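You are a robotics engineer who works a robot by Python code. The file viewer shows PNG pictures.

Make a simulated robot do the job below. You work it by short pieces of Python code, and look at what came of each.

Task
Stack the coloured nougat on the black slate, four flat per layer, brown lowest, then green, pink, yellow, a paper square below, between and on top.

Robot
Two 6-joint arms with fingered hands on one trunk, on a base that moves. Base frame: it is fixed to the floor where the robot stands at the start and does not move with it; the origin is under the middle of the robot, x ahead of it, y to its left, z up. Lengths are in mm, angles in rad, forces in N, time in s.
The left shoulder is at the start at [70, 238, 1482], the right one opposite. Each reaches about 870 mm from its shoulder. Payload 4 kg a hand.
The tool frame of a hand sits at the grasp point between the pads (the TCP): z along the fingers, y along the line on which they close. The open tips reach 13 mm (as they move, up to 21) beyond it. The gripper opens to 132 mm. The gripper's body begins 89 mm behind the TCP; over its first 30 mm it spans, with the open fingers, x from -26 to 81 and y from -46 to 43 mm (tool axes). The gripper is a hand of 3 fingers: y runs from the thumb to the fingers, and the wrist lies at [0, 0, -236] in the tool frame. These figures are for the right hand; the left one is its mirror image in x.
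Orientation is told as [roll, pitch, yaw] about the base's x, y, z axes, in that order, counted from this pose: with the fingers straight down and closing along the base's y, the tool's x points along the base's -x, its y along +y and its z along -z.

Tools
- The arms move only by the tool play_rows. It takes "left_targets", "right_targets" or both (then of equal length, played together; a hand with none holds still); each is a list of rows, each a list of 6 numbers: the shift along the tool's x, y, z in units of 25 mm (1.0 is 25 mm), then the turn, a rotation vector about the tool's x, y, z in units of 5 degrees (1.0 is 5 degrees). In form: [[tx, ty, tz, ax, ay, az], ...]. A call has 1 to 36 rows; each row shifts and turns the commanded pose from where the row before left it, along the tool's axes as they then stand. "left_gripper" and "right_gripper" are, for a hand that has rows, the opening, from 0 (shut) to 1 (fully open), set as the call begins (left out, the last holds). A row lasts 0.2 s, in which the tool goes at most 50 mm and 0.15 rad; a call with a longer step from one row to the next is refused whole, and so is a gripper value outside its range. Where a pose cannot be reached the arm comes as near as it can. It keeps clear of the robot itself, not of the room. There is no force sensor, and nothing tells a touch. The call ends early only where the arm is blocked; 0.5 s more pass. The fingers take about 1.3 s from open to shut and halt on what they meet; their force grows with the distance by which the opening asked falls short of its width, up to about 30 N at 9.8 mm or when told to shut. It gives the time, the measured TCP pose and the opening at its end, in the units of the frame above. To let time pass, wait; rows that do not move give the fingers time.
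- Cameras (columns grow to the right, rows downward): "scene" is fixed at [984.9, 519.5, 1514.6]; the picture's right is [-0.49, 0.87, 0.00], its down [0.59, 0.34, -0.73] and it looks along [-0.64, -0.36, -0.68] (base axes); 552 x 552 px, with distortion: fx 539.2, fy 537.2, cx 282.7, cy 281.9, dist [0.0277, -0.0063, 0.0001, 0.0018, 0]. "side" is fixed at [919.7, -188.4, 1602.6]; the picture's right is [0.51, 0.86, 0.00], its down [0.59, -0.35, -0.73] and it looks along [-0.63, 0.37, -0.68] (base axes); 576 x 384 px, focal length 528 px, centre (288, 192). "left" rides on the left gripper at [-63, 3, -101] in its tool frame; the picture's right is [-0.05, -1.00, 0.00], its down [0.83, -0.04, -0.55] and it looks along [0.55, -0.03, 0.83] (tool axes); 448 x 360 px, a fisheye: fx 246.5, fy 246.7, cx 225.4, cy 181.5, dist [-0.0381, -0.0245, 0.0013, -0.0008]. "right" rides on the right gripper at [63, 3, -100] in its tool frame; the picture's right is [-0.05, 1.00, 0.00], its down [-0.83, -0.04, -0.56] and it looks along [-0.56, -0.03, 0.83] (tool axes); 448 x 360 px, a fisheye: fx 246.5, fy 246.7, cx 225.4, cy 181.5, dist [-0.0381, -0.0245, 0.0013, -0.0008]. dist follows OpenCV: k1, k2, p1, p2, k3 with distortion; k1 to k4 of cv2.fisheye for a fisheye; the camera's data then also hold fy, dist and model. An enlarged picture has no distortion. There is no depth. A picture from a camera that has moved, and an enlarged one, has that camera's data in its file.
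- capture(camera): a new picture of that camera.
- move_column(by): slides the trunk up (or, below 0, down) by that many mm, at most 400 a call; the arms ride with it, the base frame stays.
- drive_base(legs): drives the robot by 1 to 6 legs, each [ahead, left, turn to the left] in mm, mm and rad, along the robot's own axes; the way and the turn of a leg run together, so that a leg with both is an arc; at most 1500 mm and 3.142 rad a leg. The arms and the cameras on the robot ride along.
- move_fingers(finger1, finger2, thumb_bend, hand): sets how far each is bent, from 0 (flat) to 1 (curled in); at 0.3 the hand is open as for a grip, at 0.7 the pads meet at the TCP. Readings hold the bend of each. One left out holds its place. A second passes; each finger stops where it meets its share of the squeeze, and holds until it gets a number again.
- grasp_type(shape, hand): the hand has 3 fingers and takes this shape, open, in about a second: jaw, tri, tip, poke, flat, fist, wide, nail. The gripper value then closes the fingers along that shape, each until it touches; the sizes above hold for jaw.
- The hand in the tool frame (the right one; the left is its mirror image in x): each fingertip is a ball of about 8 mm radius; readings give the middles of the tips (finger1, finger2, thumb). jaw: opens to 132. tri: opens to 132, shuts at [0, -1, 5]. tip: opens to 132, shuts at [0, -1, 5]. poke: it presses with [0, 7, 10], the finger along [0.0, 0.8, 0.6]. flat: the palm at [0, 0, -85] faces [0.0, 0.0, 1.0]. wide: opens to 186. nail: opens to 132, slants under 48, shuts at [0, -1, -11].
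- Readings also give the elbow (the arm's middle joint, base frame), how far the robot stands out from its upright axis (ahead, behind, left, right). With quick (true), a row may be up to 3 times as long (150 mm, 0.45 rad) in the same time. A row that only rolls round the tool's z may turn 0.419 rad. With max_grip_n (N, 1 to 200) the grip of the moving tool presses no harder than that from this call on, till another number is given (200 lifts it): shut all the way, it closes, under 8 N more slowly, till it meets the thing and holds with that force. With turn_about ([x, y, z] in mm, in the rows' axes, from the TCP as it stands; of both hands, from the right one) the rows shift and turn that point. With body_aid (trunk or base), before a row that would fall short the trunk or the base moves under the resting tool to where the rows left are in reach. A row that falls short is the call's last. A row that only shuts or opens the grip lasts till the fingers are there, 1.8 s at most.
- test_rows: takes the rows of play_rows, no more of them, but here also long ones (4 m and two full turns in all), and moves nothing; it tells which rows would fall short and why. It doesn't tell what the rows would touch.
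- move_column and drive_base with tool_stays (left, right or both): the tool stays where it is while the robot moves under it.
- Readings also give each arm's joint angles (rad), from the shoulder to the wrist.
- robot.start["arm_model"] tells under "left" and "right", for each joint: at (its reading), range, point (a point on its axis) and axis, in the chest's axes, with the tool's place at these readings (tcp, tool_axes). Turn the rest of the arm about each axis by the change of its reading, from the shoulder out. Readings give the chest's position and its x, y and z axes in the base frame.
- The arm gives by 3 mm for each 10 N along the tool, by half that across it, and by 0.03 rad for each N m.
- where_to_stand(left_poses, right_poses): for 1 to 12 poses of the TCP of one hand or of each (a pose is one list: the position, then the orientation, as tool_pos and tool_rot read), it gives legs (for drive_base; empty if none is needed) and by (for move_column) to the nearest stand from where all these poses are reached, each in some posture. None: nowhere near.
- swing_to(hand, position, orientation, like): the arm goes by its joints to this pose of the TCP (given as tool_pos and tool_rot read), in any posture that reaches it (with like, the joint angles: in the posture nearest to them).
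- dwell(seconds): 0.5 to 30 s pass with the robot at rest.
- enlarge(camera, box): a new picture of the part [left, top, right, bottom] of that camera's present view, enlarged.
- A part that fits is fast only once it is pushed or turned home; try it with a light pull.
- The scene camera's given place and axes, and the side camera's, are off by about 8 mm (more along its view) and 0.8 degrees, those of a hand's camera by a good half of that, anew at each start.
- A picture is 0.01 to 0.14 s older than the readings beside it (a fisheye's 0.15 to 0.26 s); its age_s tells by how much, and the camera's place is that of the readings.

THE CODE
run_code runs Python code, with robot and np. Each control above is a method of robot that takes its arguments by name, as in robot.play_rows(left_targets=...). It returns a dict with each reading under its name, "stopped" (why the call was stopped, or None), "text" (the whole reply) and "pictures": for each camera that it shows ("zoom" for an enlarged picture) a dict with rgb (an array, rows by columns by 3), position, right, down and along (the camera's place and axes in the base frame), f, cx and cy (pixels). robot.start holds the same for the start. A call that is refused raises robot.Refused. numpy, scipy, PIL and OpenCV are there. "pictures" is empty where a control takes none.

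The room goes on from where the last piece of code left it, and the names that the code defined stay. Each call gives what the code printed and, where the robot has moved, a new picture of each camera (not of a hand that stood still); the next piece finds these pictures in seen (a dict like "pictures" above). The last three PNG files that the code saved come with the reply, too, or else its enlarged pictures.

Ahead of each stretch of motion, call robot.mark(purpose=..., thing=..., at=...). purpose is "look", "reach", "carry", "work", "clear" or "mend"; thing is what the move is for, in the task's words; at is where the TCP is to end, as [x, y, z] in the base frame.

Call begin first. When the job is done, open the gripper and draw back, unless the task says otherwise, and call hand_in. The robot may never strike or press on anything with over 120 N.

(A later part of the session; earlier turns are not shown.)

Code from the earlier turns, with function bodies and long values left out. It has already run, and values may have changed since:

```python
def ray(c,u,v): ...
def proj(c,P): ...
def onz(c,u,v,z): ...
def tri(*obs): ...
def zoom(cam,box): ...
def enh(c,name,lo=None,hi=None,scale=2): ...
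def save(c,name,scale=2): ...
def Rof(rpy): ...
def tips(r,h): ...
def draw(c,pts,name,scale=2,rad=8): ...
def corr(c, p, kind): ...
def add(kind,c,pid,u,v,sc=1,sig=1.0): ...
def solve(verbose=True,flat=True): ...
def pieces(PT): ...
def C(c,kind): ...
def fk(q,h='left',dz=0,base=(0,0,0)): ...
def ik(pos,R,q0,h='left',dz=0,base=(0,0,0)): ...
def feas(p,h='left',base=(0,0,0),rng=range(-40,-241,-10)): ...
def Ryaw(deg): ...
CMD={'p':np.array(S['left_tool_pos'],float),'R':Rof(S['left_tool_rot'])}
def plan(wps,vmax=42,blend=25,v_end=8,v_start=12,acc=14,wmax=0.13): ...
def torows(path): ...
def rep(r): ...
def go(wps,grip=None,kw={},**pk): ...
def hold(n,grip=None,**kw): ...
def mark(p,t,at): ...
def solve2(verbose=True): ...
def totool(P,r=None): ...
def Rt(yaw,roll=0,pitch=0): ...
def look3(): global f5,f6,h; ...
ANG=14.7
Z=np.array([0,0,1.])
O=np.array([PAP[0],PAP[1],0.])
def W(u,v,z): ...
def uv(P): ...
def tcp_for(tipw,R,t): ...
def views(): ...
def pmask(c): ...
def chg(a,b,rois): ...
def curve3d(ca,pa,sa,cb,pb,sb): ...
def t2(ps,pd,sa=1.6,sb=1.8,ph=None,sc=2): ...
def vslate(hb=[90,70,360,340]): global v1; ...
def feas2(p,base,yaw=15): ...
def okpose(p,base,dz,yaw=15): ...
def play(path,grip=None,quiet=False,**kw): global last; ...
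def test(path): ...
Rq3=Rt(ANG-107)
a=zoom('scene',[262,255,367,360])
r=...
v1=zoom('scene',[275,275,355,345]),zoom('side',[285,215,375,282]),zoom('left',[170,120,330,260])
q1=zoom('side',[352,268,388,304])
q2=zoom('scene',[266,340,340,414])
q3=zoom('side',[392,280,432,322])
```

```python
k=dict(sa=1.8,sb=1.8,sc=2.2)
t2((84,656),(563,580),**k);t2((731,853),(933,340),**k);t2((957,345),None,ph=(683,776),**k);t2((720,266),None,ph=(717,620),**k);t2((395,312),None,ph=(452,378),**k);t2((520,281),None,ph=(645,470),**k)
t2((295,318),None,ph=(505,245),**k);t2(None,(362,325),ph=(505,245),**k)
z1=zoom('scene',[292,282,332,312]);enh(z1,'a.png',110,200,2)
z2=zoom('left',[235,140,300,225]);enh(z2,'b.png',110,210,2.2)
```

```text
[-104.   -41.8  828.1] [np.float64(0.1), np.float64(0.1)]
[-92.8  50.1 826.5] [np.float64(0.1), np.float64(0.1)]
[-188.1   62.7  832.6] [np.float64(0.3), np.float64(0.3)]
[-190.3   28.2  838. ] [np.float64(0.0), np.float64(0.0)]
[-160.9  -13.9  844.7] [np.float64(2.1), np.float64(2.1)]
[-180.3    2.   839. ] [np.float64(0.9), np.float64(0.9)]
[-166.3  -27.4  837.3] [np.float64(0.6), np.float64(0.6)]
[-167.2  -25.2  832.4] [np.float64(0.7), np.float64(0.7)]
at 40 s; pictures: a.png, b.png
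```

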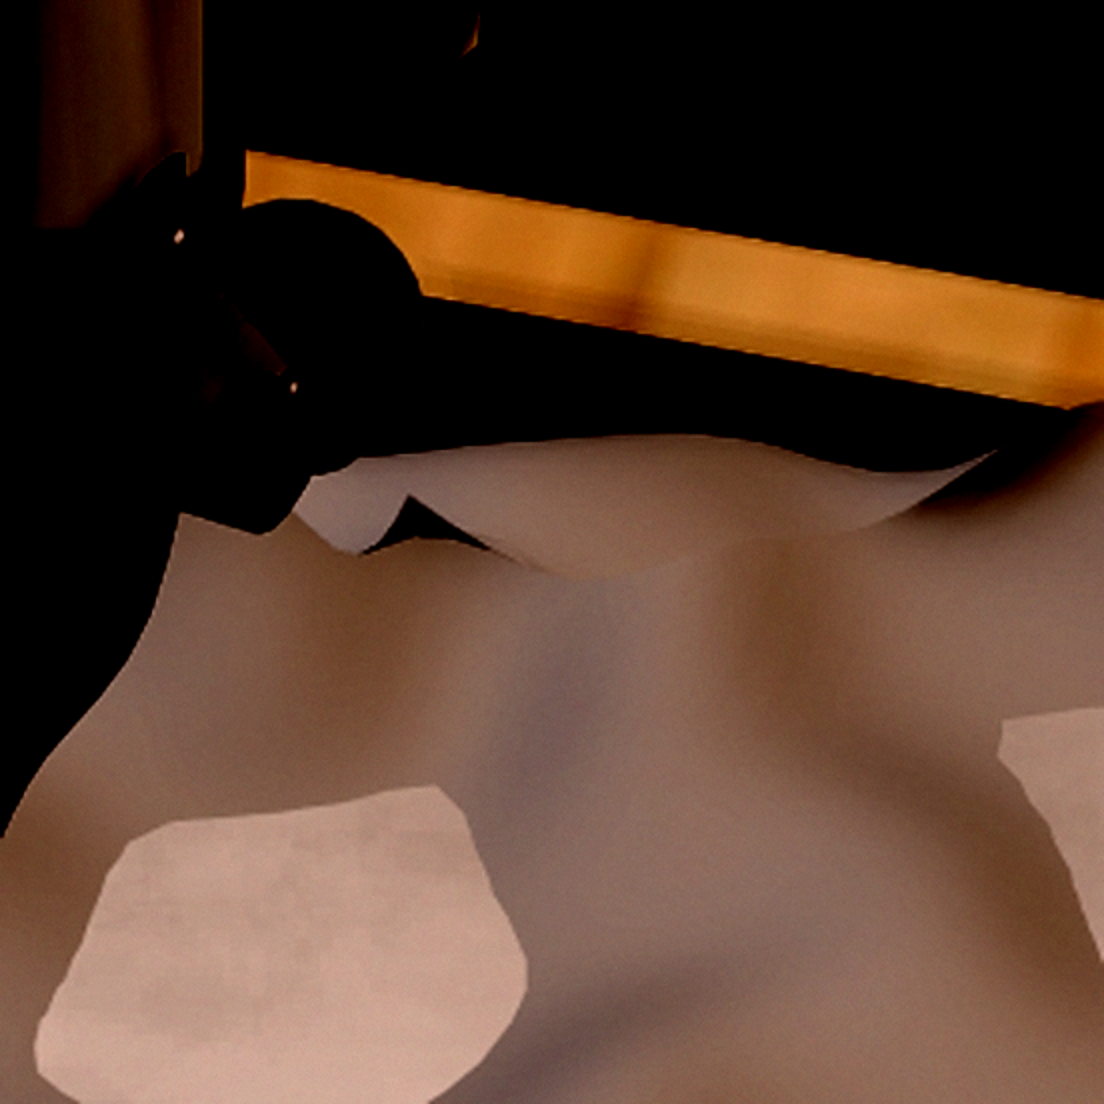

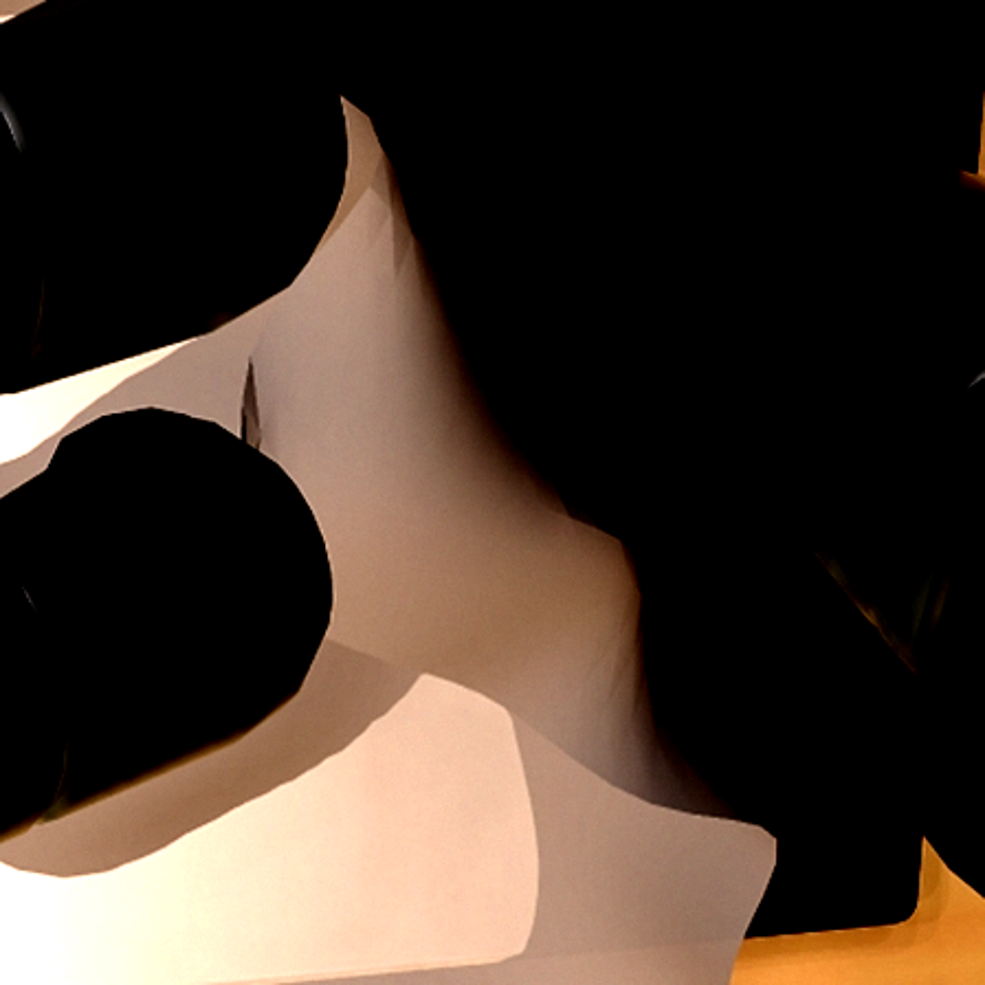

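```python
Ru=Rt(ANG-69,1.0)
print((Ru@np.array([0,-60,4]))[2],(Ru@np.array([0,4,5]))[2])
d=-Ru[:,1];print(uv(O+d))
fc=W(-114,9,0)
tg=fc+d*4;tg[2]=831.8
print(uv(tg),uv(tg+d*32),uv(tg+d*85))
mark('mend','paper square',tg)
r=robot.move_fingers(hand='left',finger1=0.71,finger2=0.71,thumb_bend=0.56);rep(r)
r=go([(tg+Z*28,Ru),(tg,Ru)],vmax=20,v_end=3,blend=12)
print(uv(tips(r,'left')))
vslate([130,90,350,290])
```

```text
-2.9522463943885544 -5.069048101531091
[-0.9 -0.4  0. ]
[-117.7    7.6  831.8] [-147.6   -3.9  832.4] [-197.1  -22.9  833.3]
t 40.7 stop None pos [400.1, 193.5, 866.0] err [-1.8 -0.2 -2. ] roterr [0.001, -0.003, -0.0] w 24.3 tips [[-11.9, 5.2, 4.7], [11.6, 3.0, 4.0], [0.2, -33.3, 4.8]] bend [0.71, 0.72, 0.56] chest 1355.6
t 42.6 stop None pos [420.1, 237.0, 833.9] err [-0.6 -0.4  2.1] roterr [0.002, 0.001, 0.001] w 24.7 tips [[-12.2, 6.3, 4.0], [11.4, 5.9, 4.0], [0.4, -31.6, 4.3]] bend [0.71, 0.71, 0.56] chest 1355.4
[[-108.2   -1.8  829.8]
 [-117.1   20.   829.8]
 [-148.1   -3.7  830.1]]
at 43 s; pictures: scene, left, side, a.png, b.png, c.png
```

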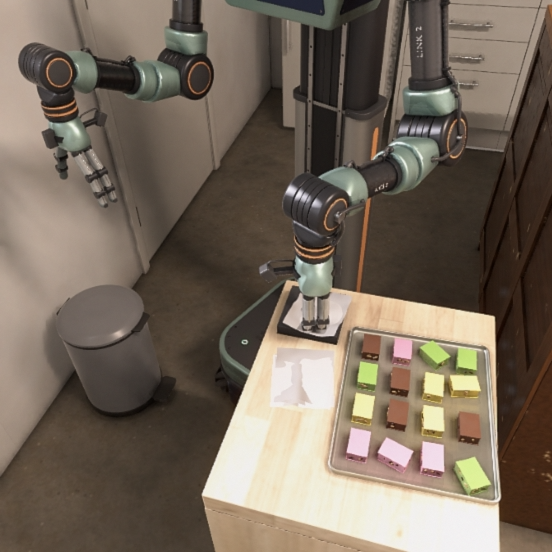

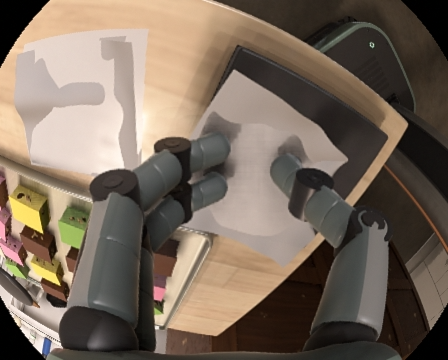

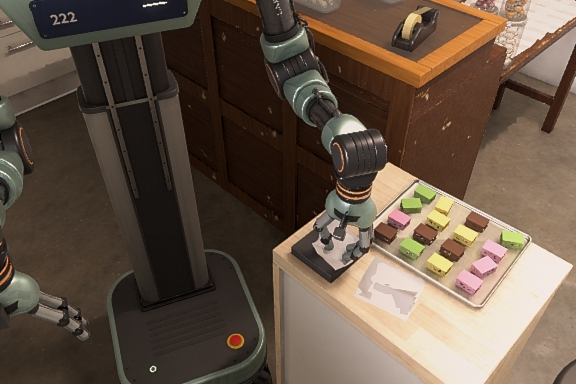

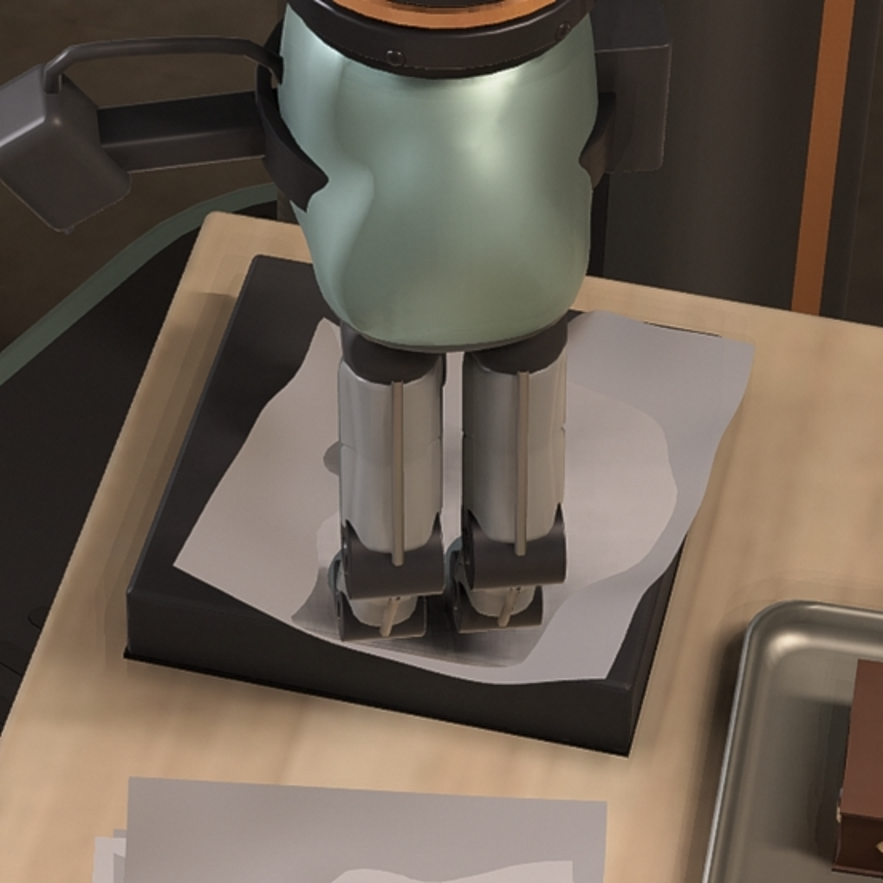

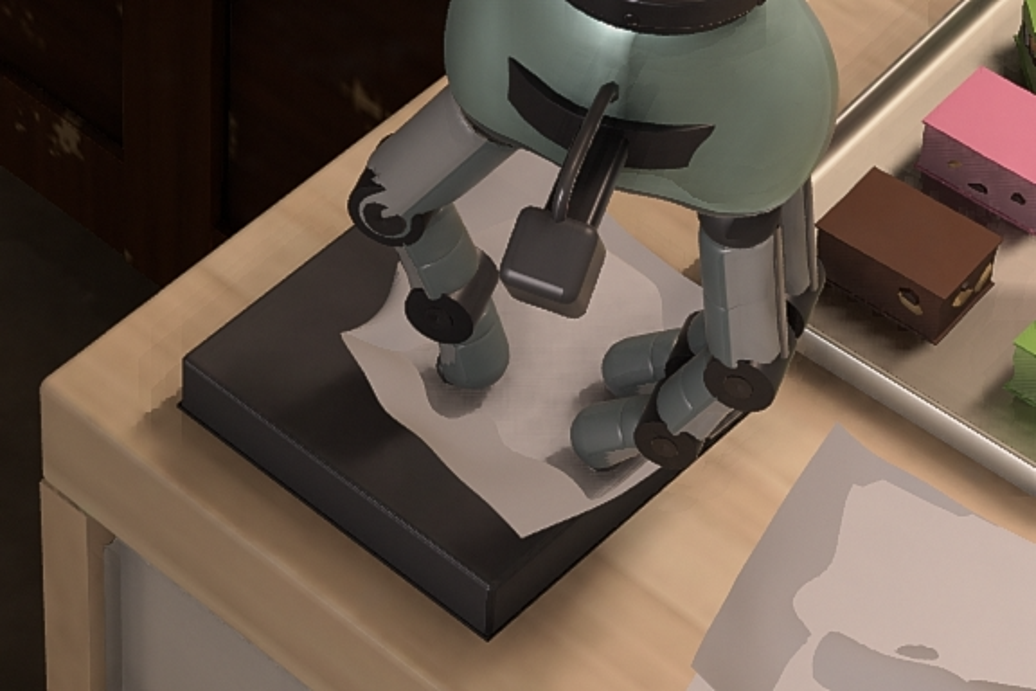

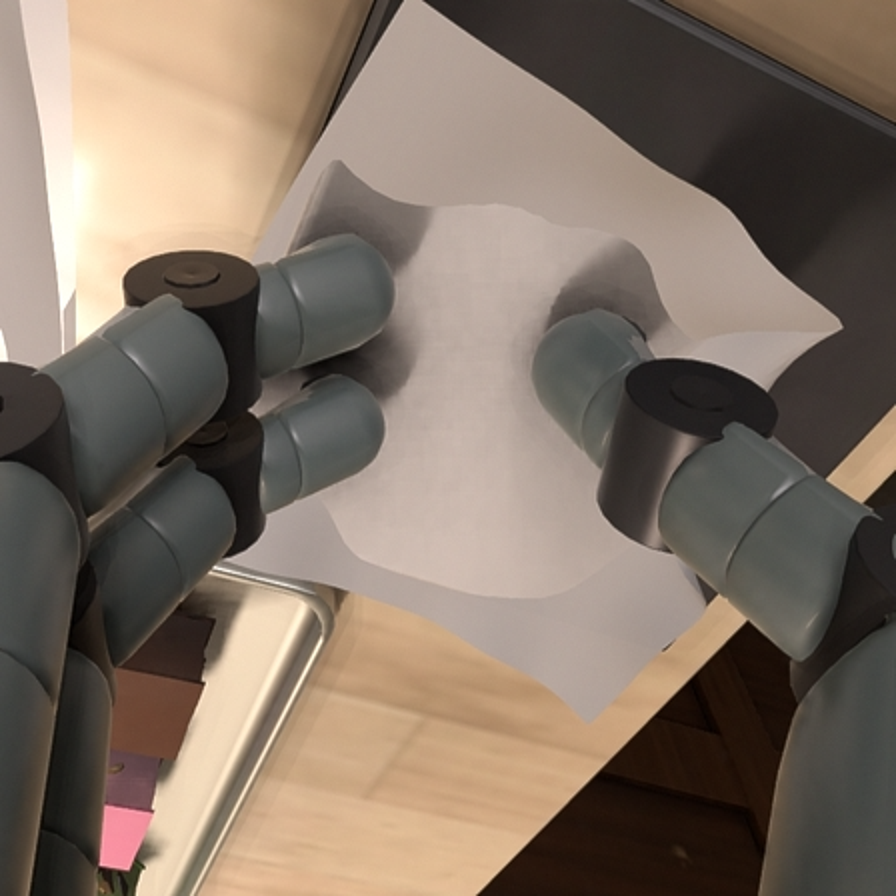

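```python
r=robot.move_fingers(hand='left',thumb_bend=0.42);rep(r)
hh=zoom('left',[200,70,420,270]);save(hh,'d.png',1.6)
r=robot.move_fingers(hand='left',thumb_bend=0.26);rep(r);last=r
v1=zoom('scene',[262,255,367,360]),zoom('side',[275,200,395,290]),zoom('left',[200,70,420,270]);save(v1[1],'b.png',1.8);save(v1[2],'c.png',1.6)
```

```text
t 43.9 stop None pos [420.2, 238.0, 833.0] err [-0.5  0.6  1.2] roterr [0.002, -0.0, 0.001] w 41.0 tips [[-11.8, 5.9, 2.7], [11.4, 5.0, 2.9], [-0.2, -49.8, 4.0]] bend [0.72, 0.71, 0.46] chest 1355.3
t 45.0 stop None pos [420.5, 238.4, 833.8] err [-0.2  1.   2. ] roterr [0.0, 0.005, -0.0] w 43.7 tips [[-12.3, 6.1, 3.2], [12.1, 6.0, 3.9], [-0.3, -51.9, 5.9]] bend [0.71, 0.71, 0.49] chest 1355.3
at 45 s; pictures: scene, left, side, d.png, b.png, c.png
```

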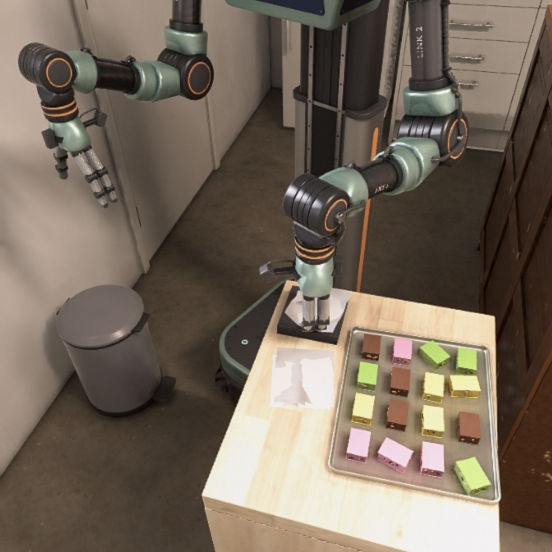

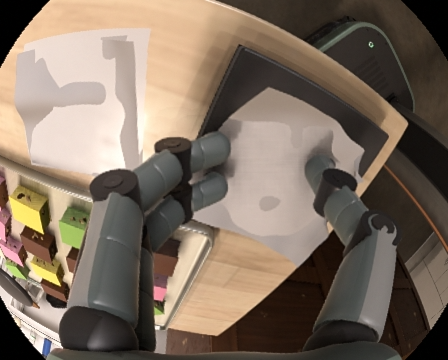

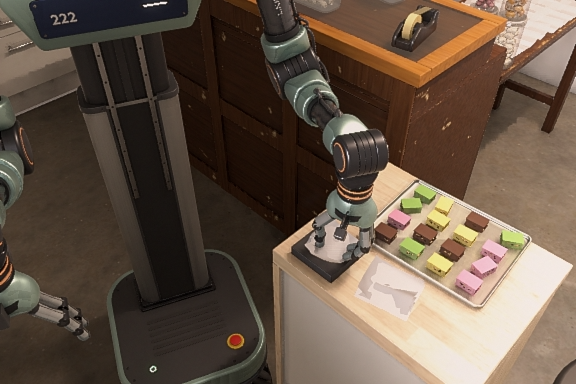

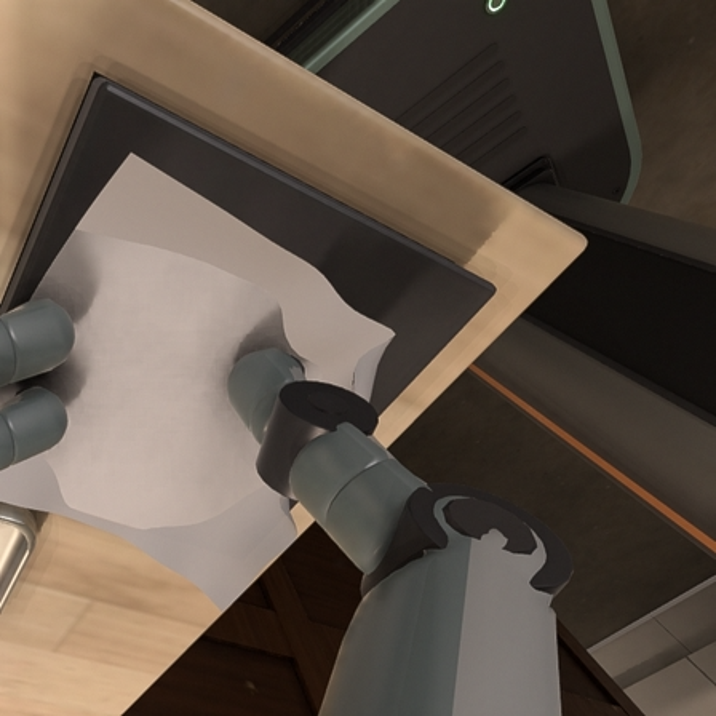

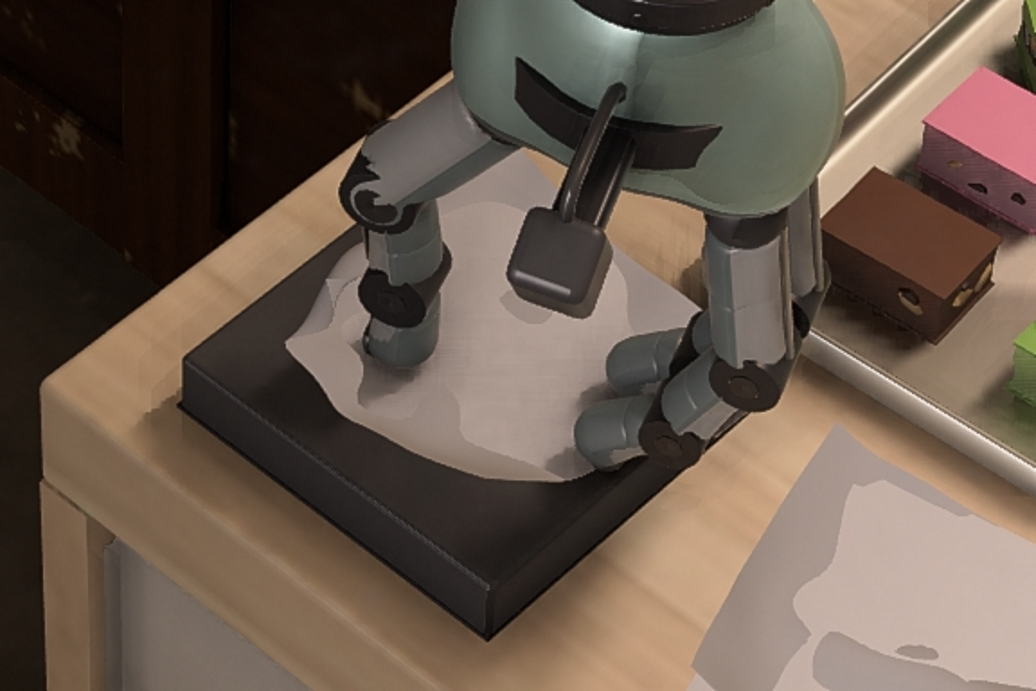

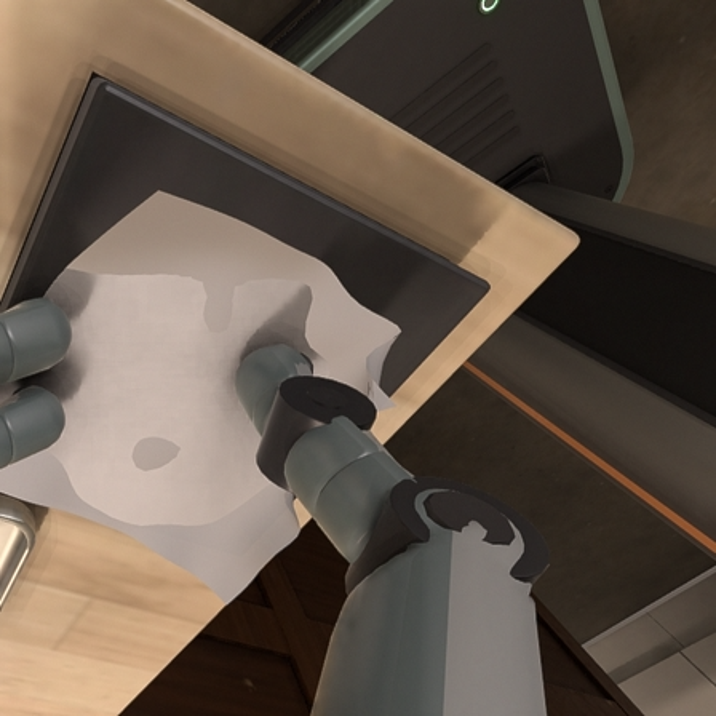

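```python
mark('mend','paper square',CMD['p']+Z*32)
r=robot.move_fingers(hand='left',thumb_bend=0.48);rep(r)
r=go([(CMD['p']+Z*32,Ru)],vmax=14,v_start=5,v_end=5)
v1=zoom('scene',[275,270,355,345]),zoom('side',[285,215,375,282]),zoom('left',[200,90,380,270]);enh(v1[0],'a.png',40,215,1.8);enh(v1[1],'b.png',40,215,1.8);enh(v1[2],'c.png',70,230,2.2)
```

```text
t 46.2 stop None pos [419.6, 237.4, 832.1] err [-1.1 -0.   0.3] roterr [0.006, 0.0, -0.0] w 38.5 tips [[-12.3, 6.1, 3.2], [12.1, 6.0, 3.9], [-0.3, -45.4, 4.3]] bend [0.71, 0.71, 0.48] chest 1355.3
t 47.9 stop None pos [419.4, 236.3, 863.0] err [-1.3 -1.1 -0.8] roterr [0.004, 0.002, -0.002] w 38.6 tips [[-12.3, 6.1, 3.2], [12.1, 6.0, 3.9], [-0.3, -45.4, 4.3]] bend [0.71, 0.71, 0.48] chest 1355.3
at 48 s; pictures: scene, left, side, a.png, b.png, c.png
```

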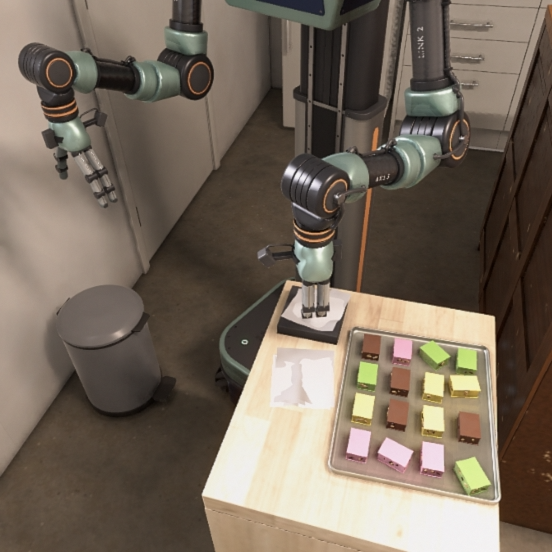

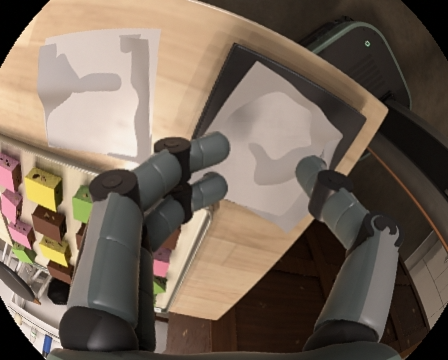

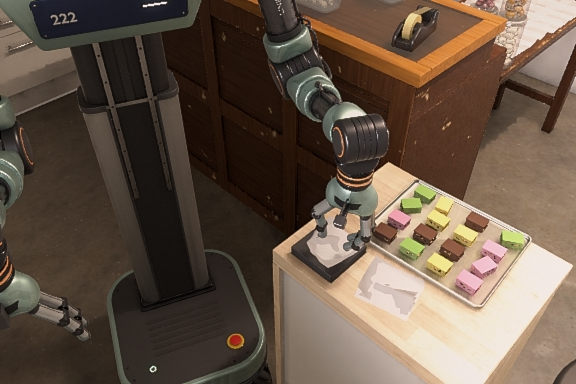

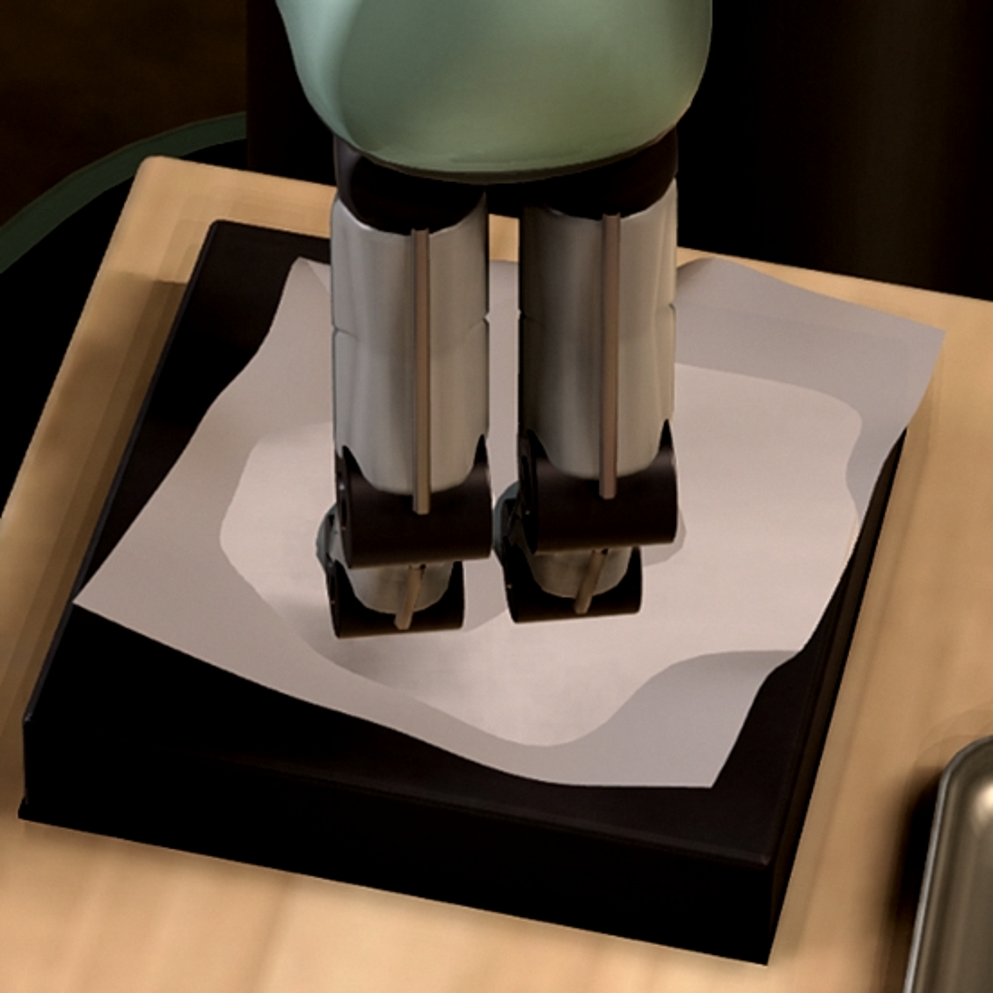

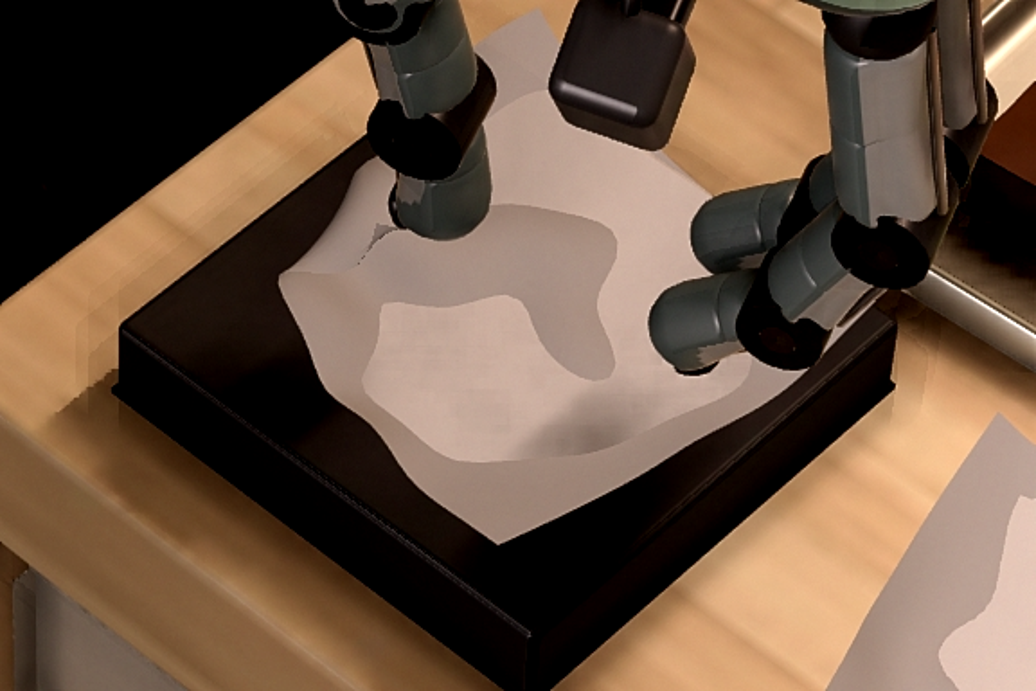

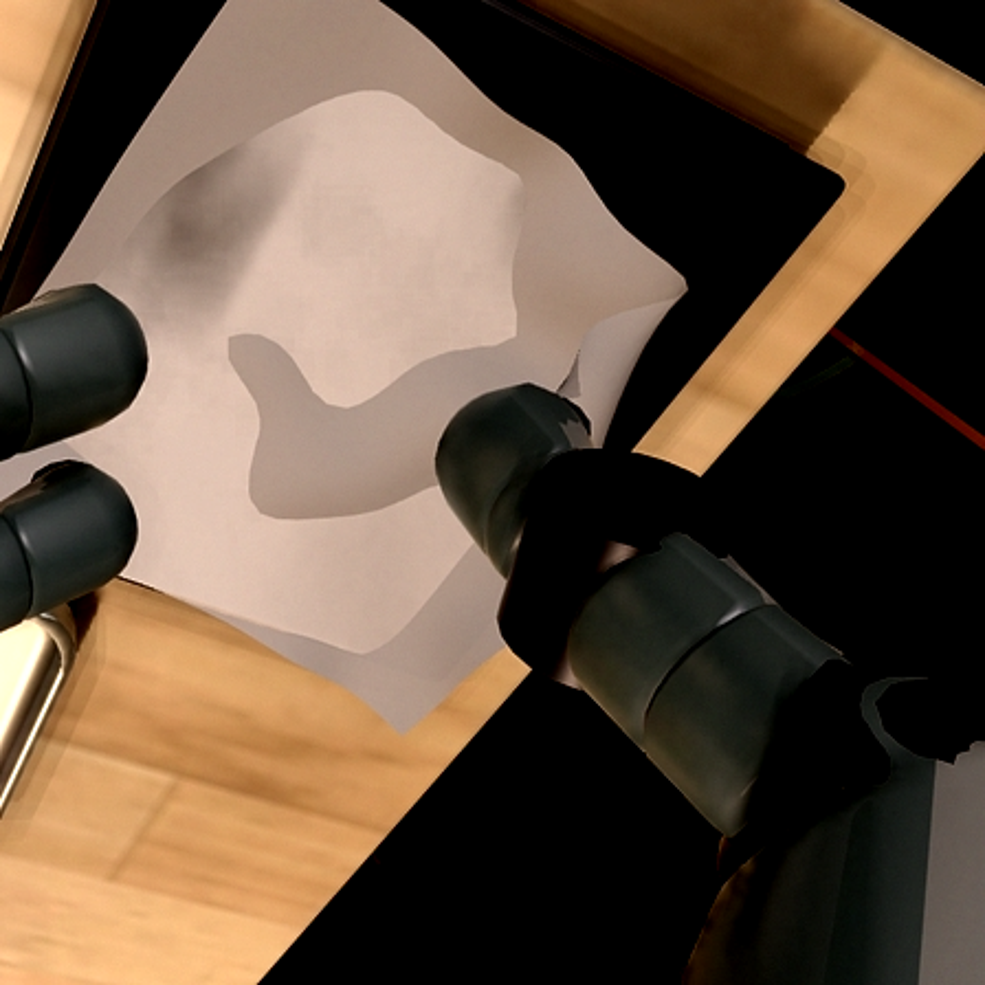

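```python
k=dict(sa=1.8,sb=1.8,sc=2.2)
t2((73,603),(497,544),**k);t2((945,331),(540,10),ph=(405,733),**k);t2((298,259),(279,274),ph=(687,290),**k)
t2(None,(380,225),ph=(578,395),**k);t2(None,(358,265),ph=(582,345),**k)
for z in (826,832,838): print(z,uv(onz(C(v1[0],'scene'),713/1.8,787/1.8,z)),uv(onz(C(v1[0],'scene'),715/1.8,257/1.8,z)),uv(onz(C(v1[1],'side'),358/1.8,170/1.8,z)))
z1=zoom('side',[305,225,335,252]);enh(z1,'a.png',110,200,2)
z2=zoom('left',[295,125,355,185]);enh(z2,'b.png',110,210,2)
```

```text
[-115.7  -46.4  831.7] [np.float64(0.1), np.float64(0.1)]
[-198.6   59.2  830.1] [np.float64(0.8), np.float64(0.7), np.float64(1.2)]
[-182.5  -31.7  838.1] [np.float64(0.3), np.float64(0.8), np.float64(1.1)]
[-171.8  -16.5  848. ] [np.float64(0.7), np.float64(0.7)]
[-173.4  -20.3  839.1] [np.float64(0.5), np.float64(0.5)]
826 [-109.7   44.3  826. ] [-210.8   23.8  826. ] [-197.8    6.5  826. ]
832 [-104.4   45.1  832. ] [-204.5   24.8  832. ] [-194.2    2.3  832. ]
838 [-99.   45.9 838. ] [-198.3   25.8  838. ] [-190.7   -1.8  838. ]
at 48 s; pictures: a.png, b.png
```

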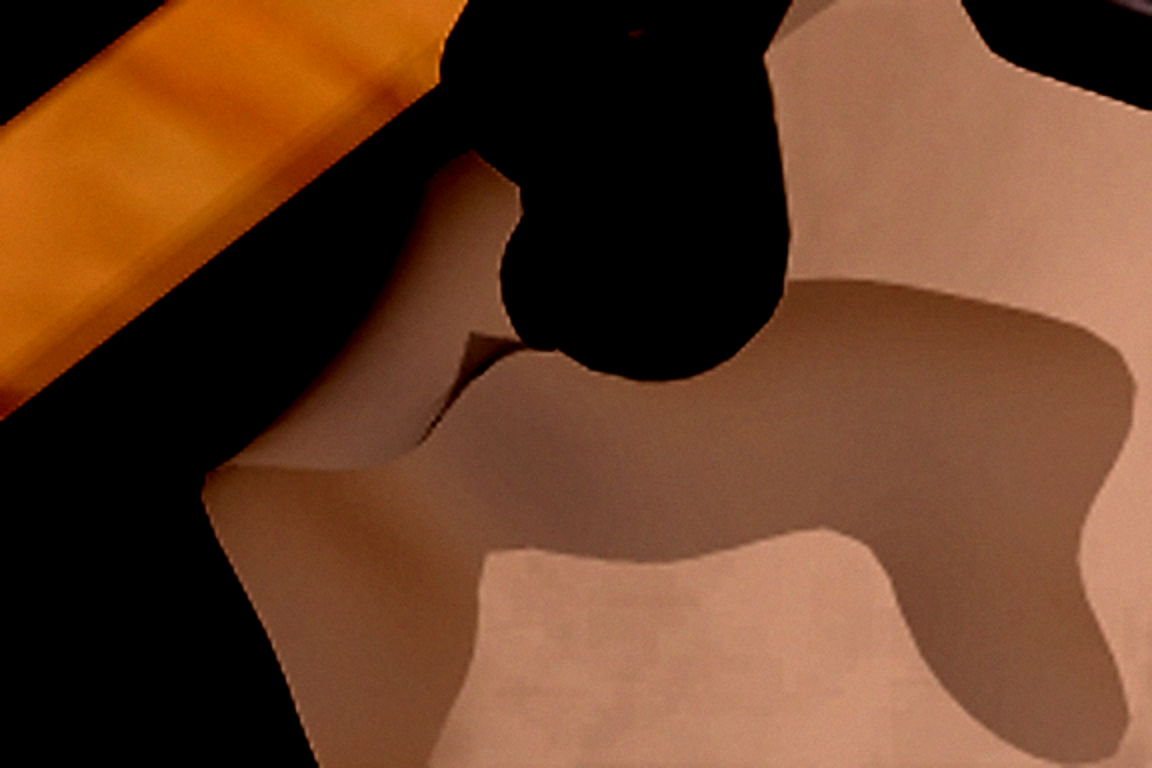

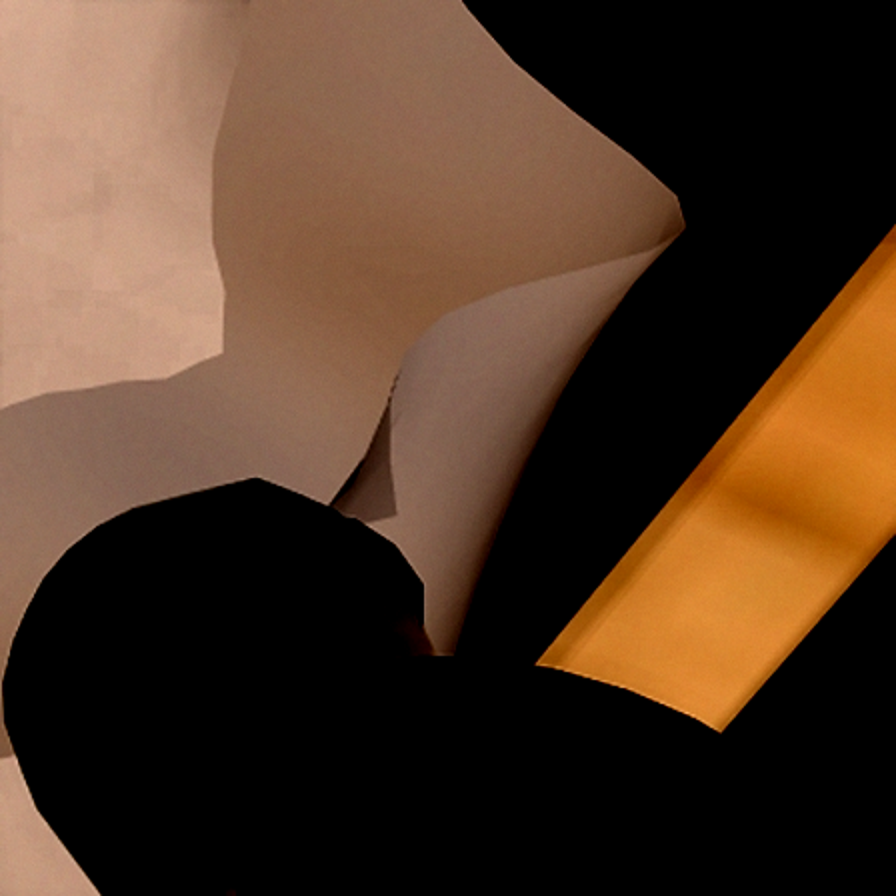

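```python
Ru=Rt(ANG-72,2.2);d=-Ru[:,1]
fc=W(-121,9,0);tg=fc+d*27;tg[2]=0
tg[2]=828.3-(Ru@np.array([0,27,5.2]))[2]
print(uv(tg),uv(tg+Ru@np.array([0,-35,4.2])),uv(tg+Ru@np.array([0,27,5.2])))
mark('mend','paper square',tg)
r=robot.move_fingers(hand='left',finger1=0.59,finger2=0.59,thumb_bend=0.54);rep(r)
r=go([(tg+Z*22,Ru),(tg,Ru)],vmax=16,v_end=3,blend=10)
print(uv(tips(r,'left')))
vslate([160,80,380,290])
```

```text
[-146.7    0.7  834.5] [-180.1  -10.2  831.7] [-121.2    8.9  828.3]
t 49.2 stop None pos [419.4, 236.4, 863.0] err [-1.3 -1.  -0.8] roterr [0.004, 0.002, -0.002] w 42.7 tips [[-12.5, 20.4, 5.7], [12.1, 21.1, 4.6], [-0.7, -36.2, 5.0]] bend [0.62, 0.62, 0.54] chest 1355.3
t 50.4 stop None pos [392.0, 222.3, 836.1] err [-2.5 -1.1  1.6] roterr [0.002, -0.001, 0.001] w 47.7 tips [[-11.6, 25.4, 5.1], [12.2, 26.9, 4.5], [-0.7, -36.2, 5.0]] bend [0.59, 0.59, 0.54] chest 1355.5
[[-121.8   -3.   830.1]
 [-127.7   20.1  830.6]
 [-183.7  -11.7  832.4]]
at 50 s; pictures: scene, left, side, a.png, b.png, c.png
```

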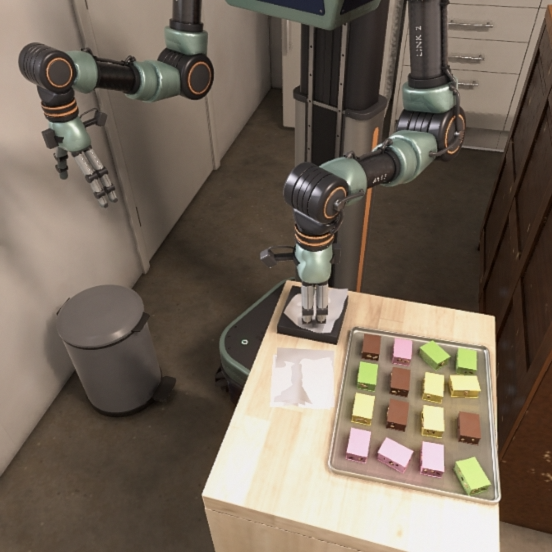

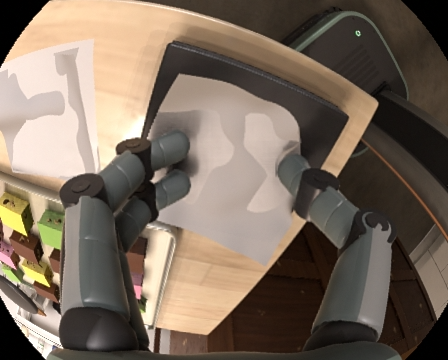

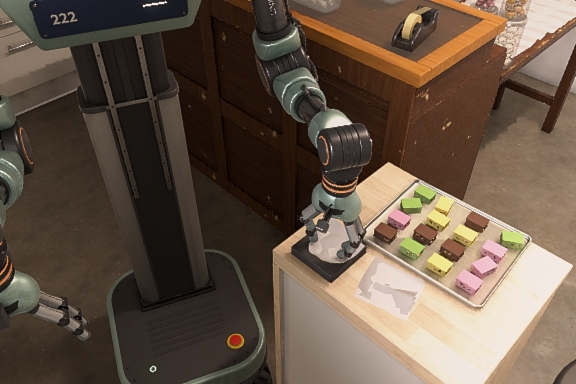

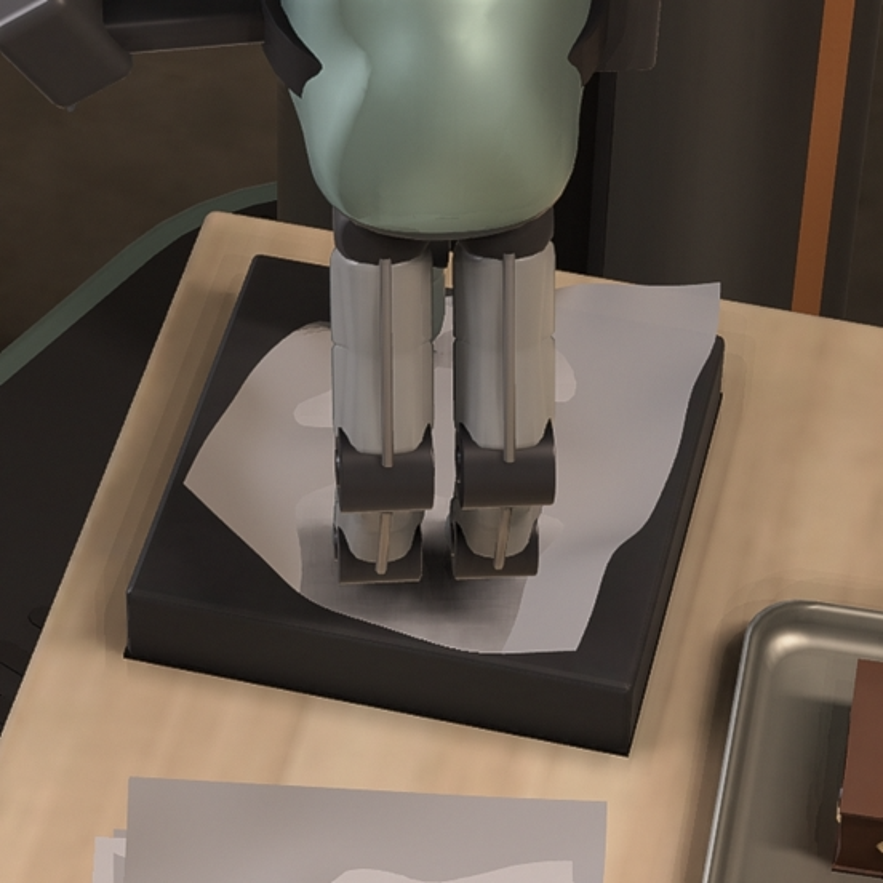

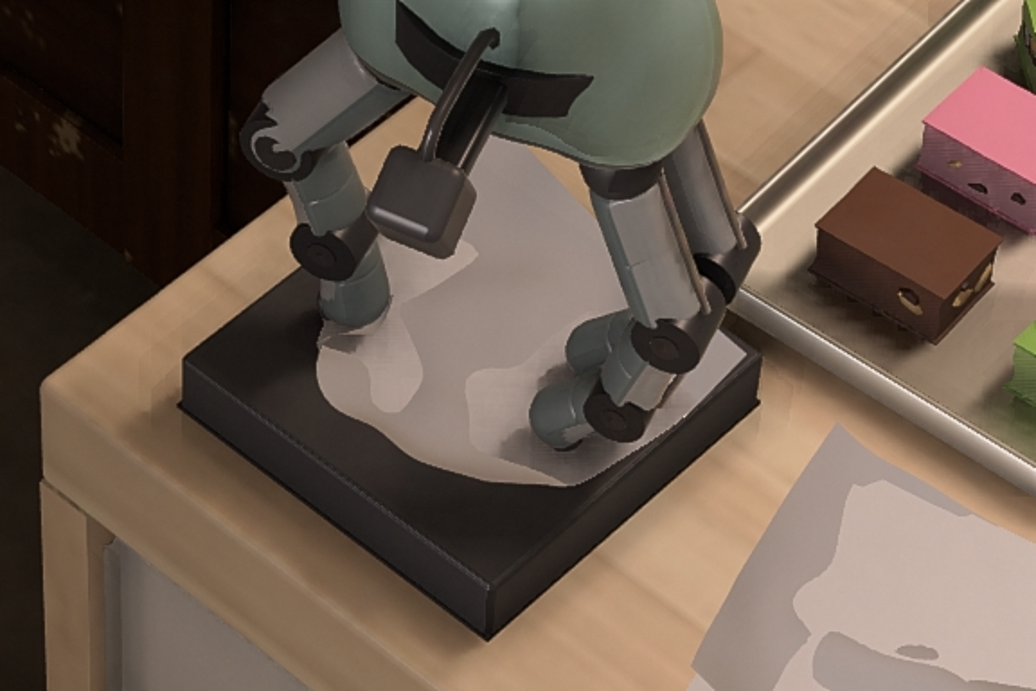

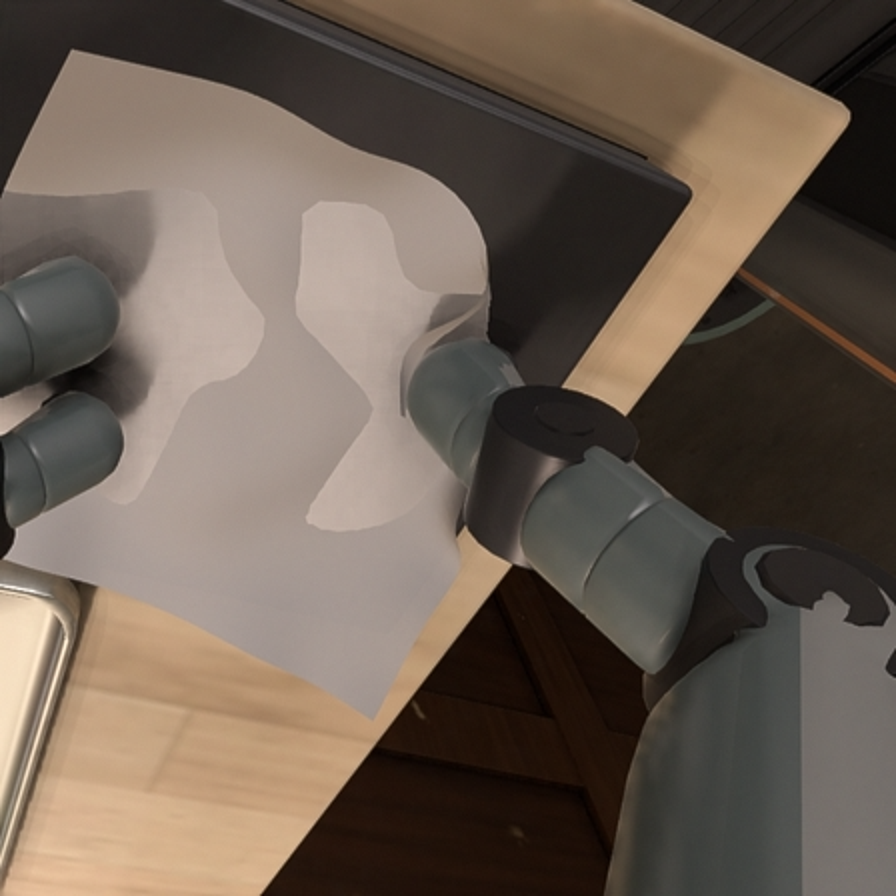

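```python
r=robot.move_fingers(hand='left',thumb_bend=0.45);rep(r)
hh=zoom('left',[200,70,420,270]);save(hh,'d.png',1.6)
r=robot.move_fingers(hand='left',thumb_bend=0.3);rep(r);last=r
v1=zoom('scene',[262,255,367,360]),zoom('side',[275,200,395,290]),zoom('left',[200,70,420,270]);save(v1[1],'b.png',1.8);save(v1[2],'c.png',1.6)
```

```text
t 51.3 stop None pos [392.1, 222.2, 836.0] err [-2.4 -1.2  1.5] roterr [0.002, -0.006, 0.002] w 61.8 tips [[-11.6, 25.4, 5.1], [12.2, 26.9, 4.5], [-0.3, -50.5, 4.0]] bend [0.6, 0.6, 0.46] chest 1355.4
t 52.6 stop None pos [392.1, 222.0, 836.0] err [-2.4 -1.4  1.5] roterr [0.002, -0.006, 0.002] w 63.2 tips [[-11.6, 25.4, 5.1], [12.2, 26.9, 4.5], [0.2, -51.6, 6.4]] bend [0.6, 0.6, 0.51] chest 1355.4
at 53 s; pictures: scene, left, side, d.png, b.png, c.png
```

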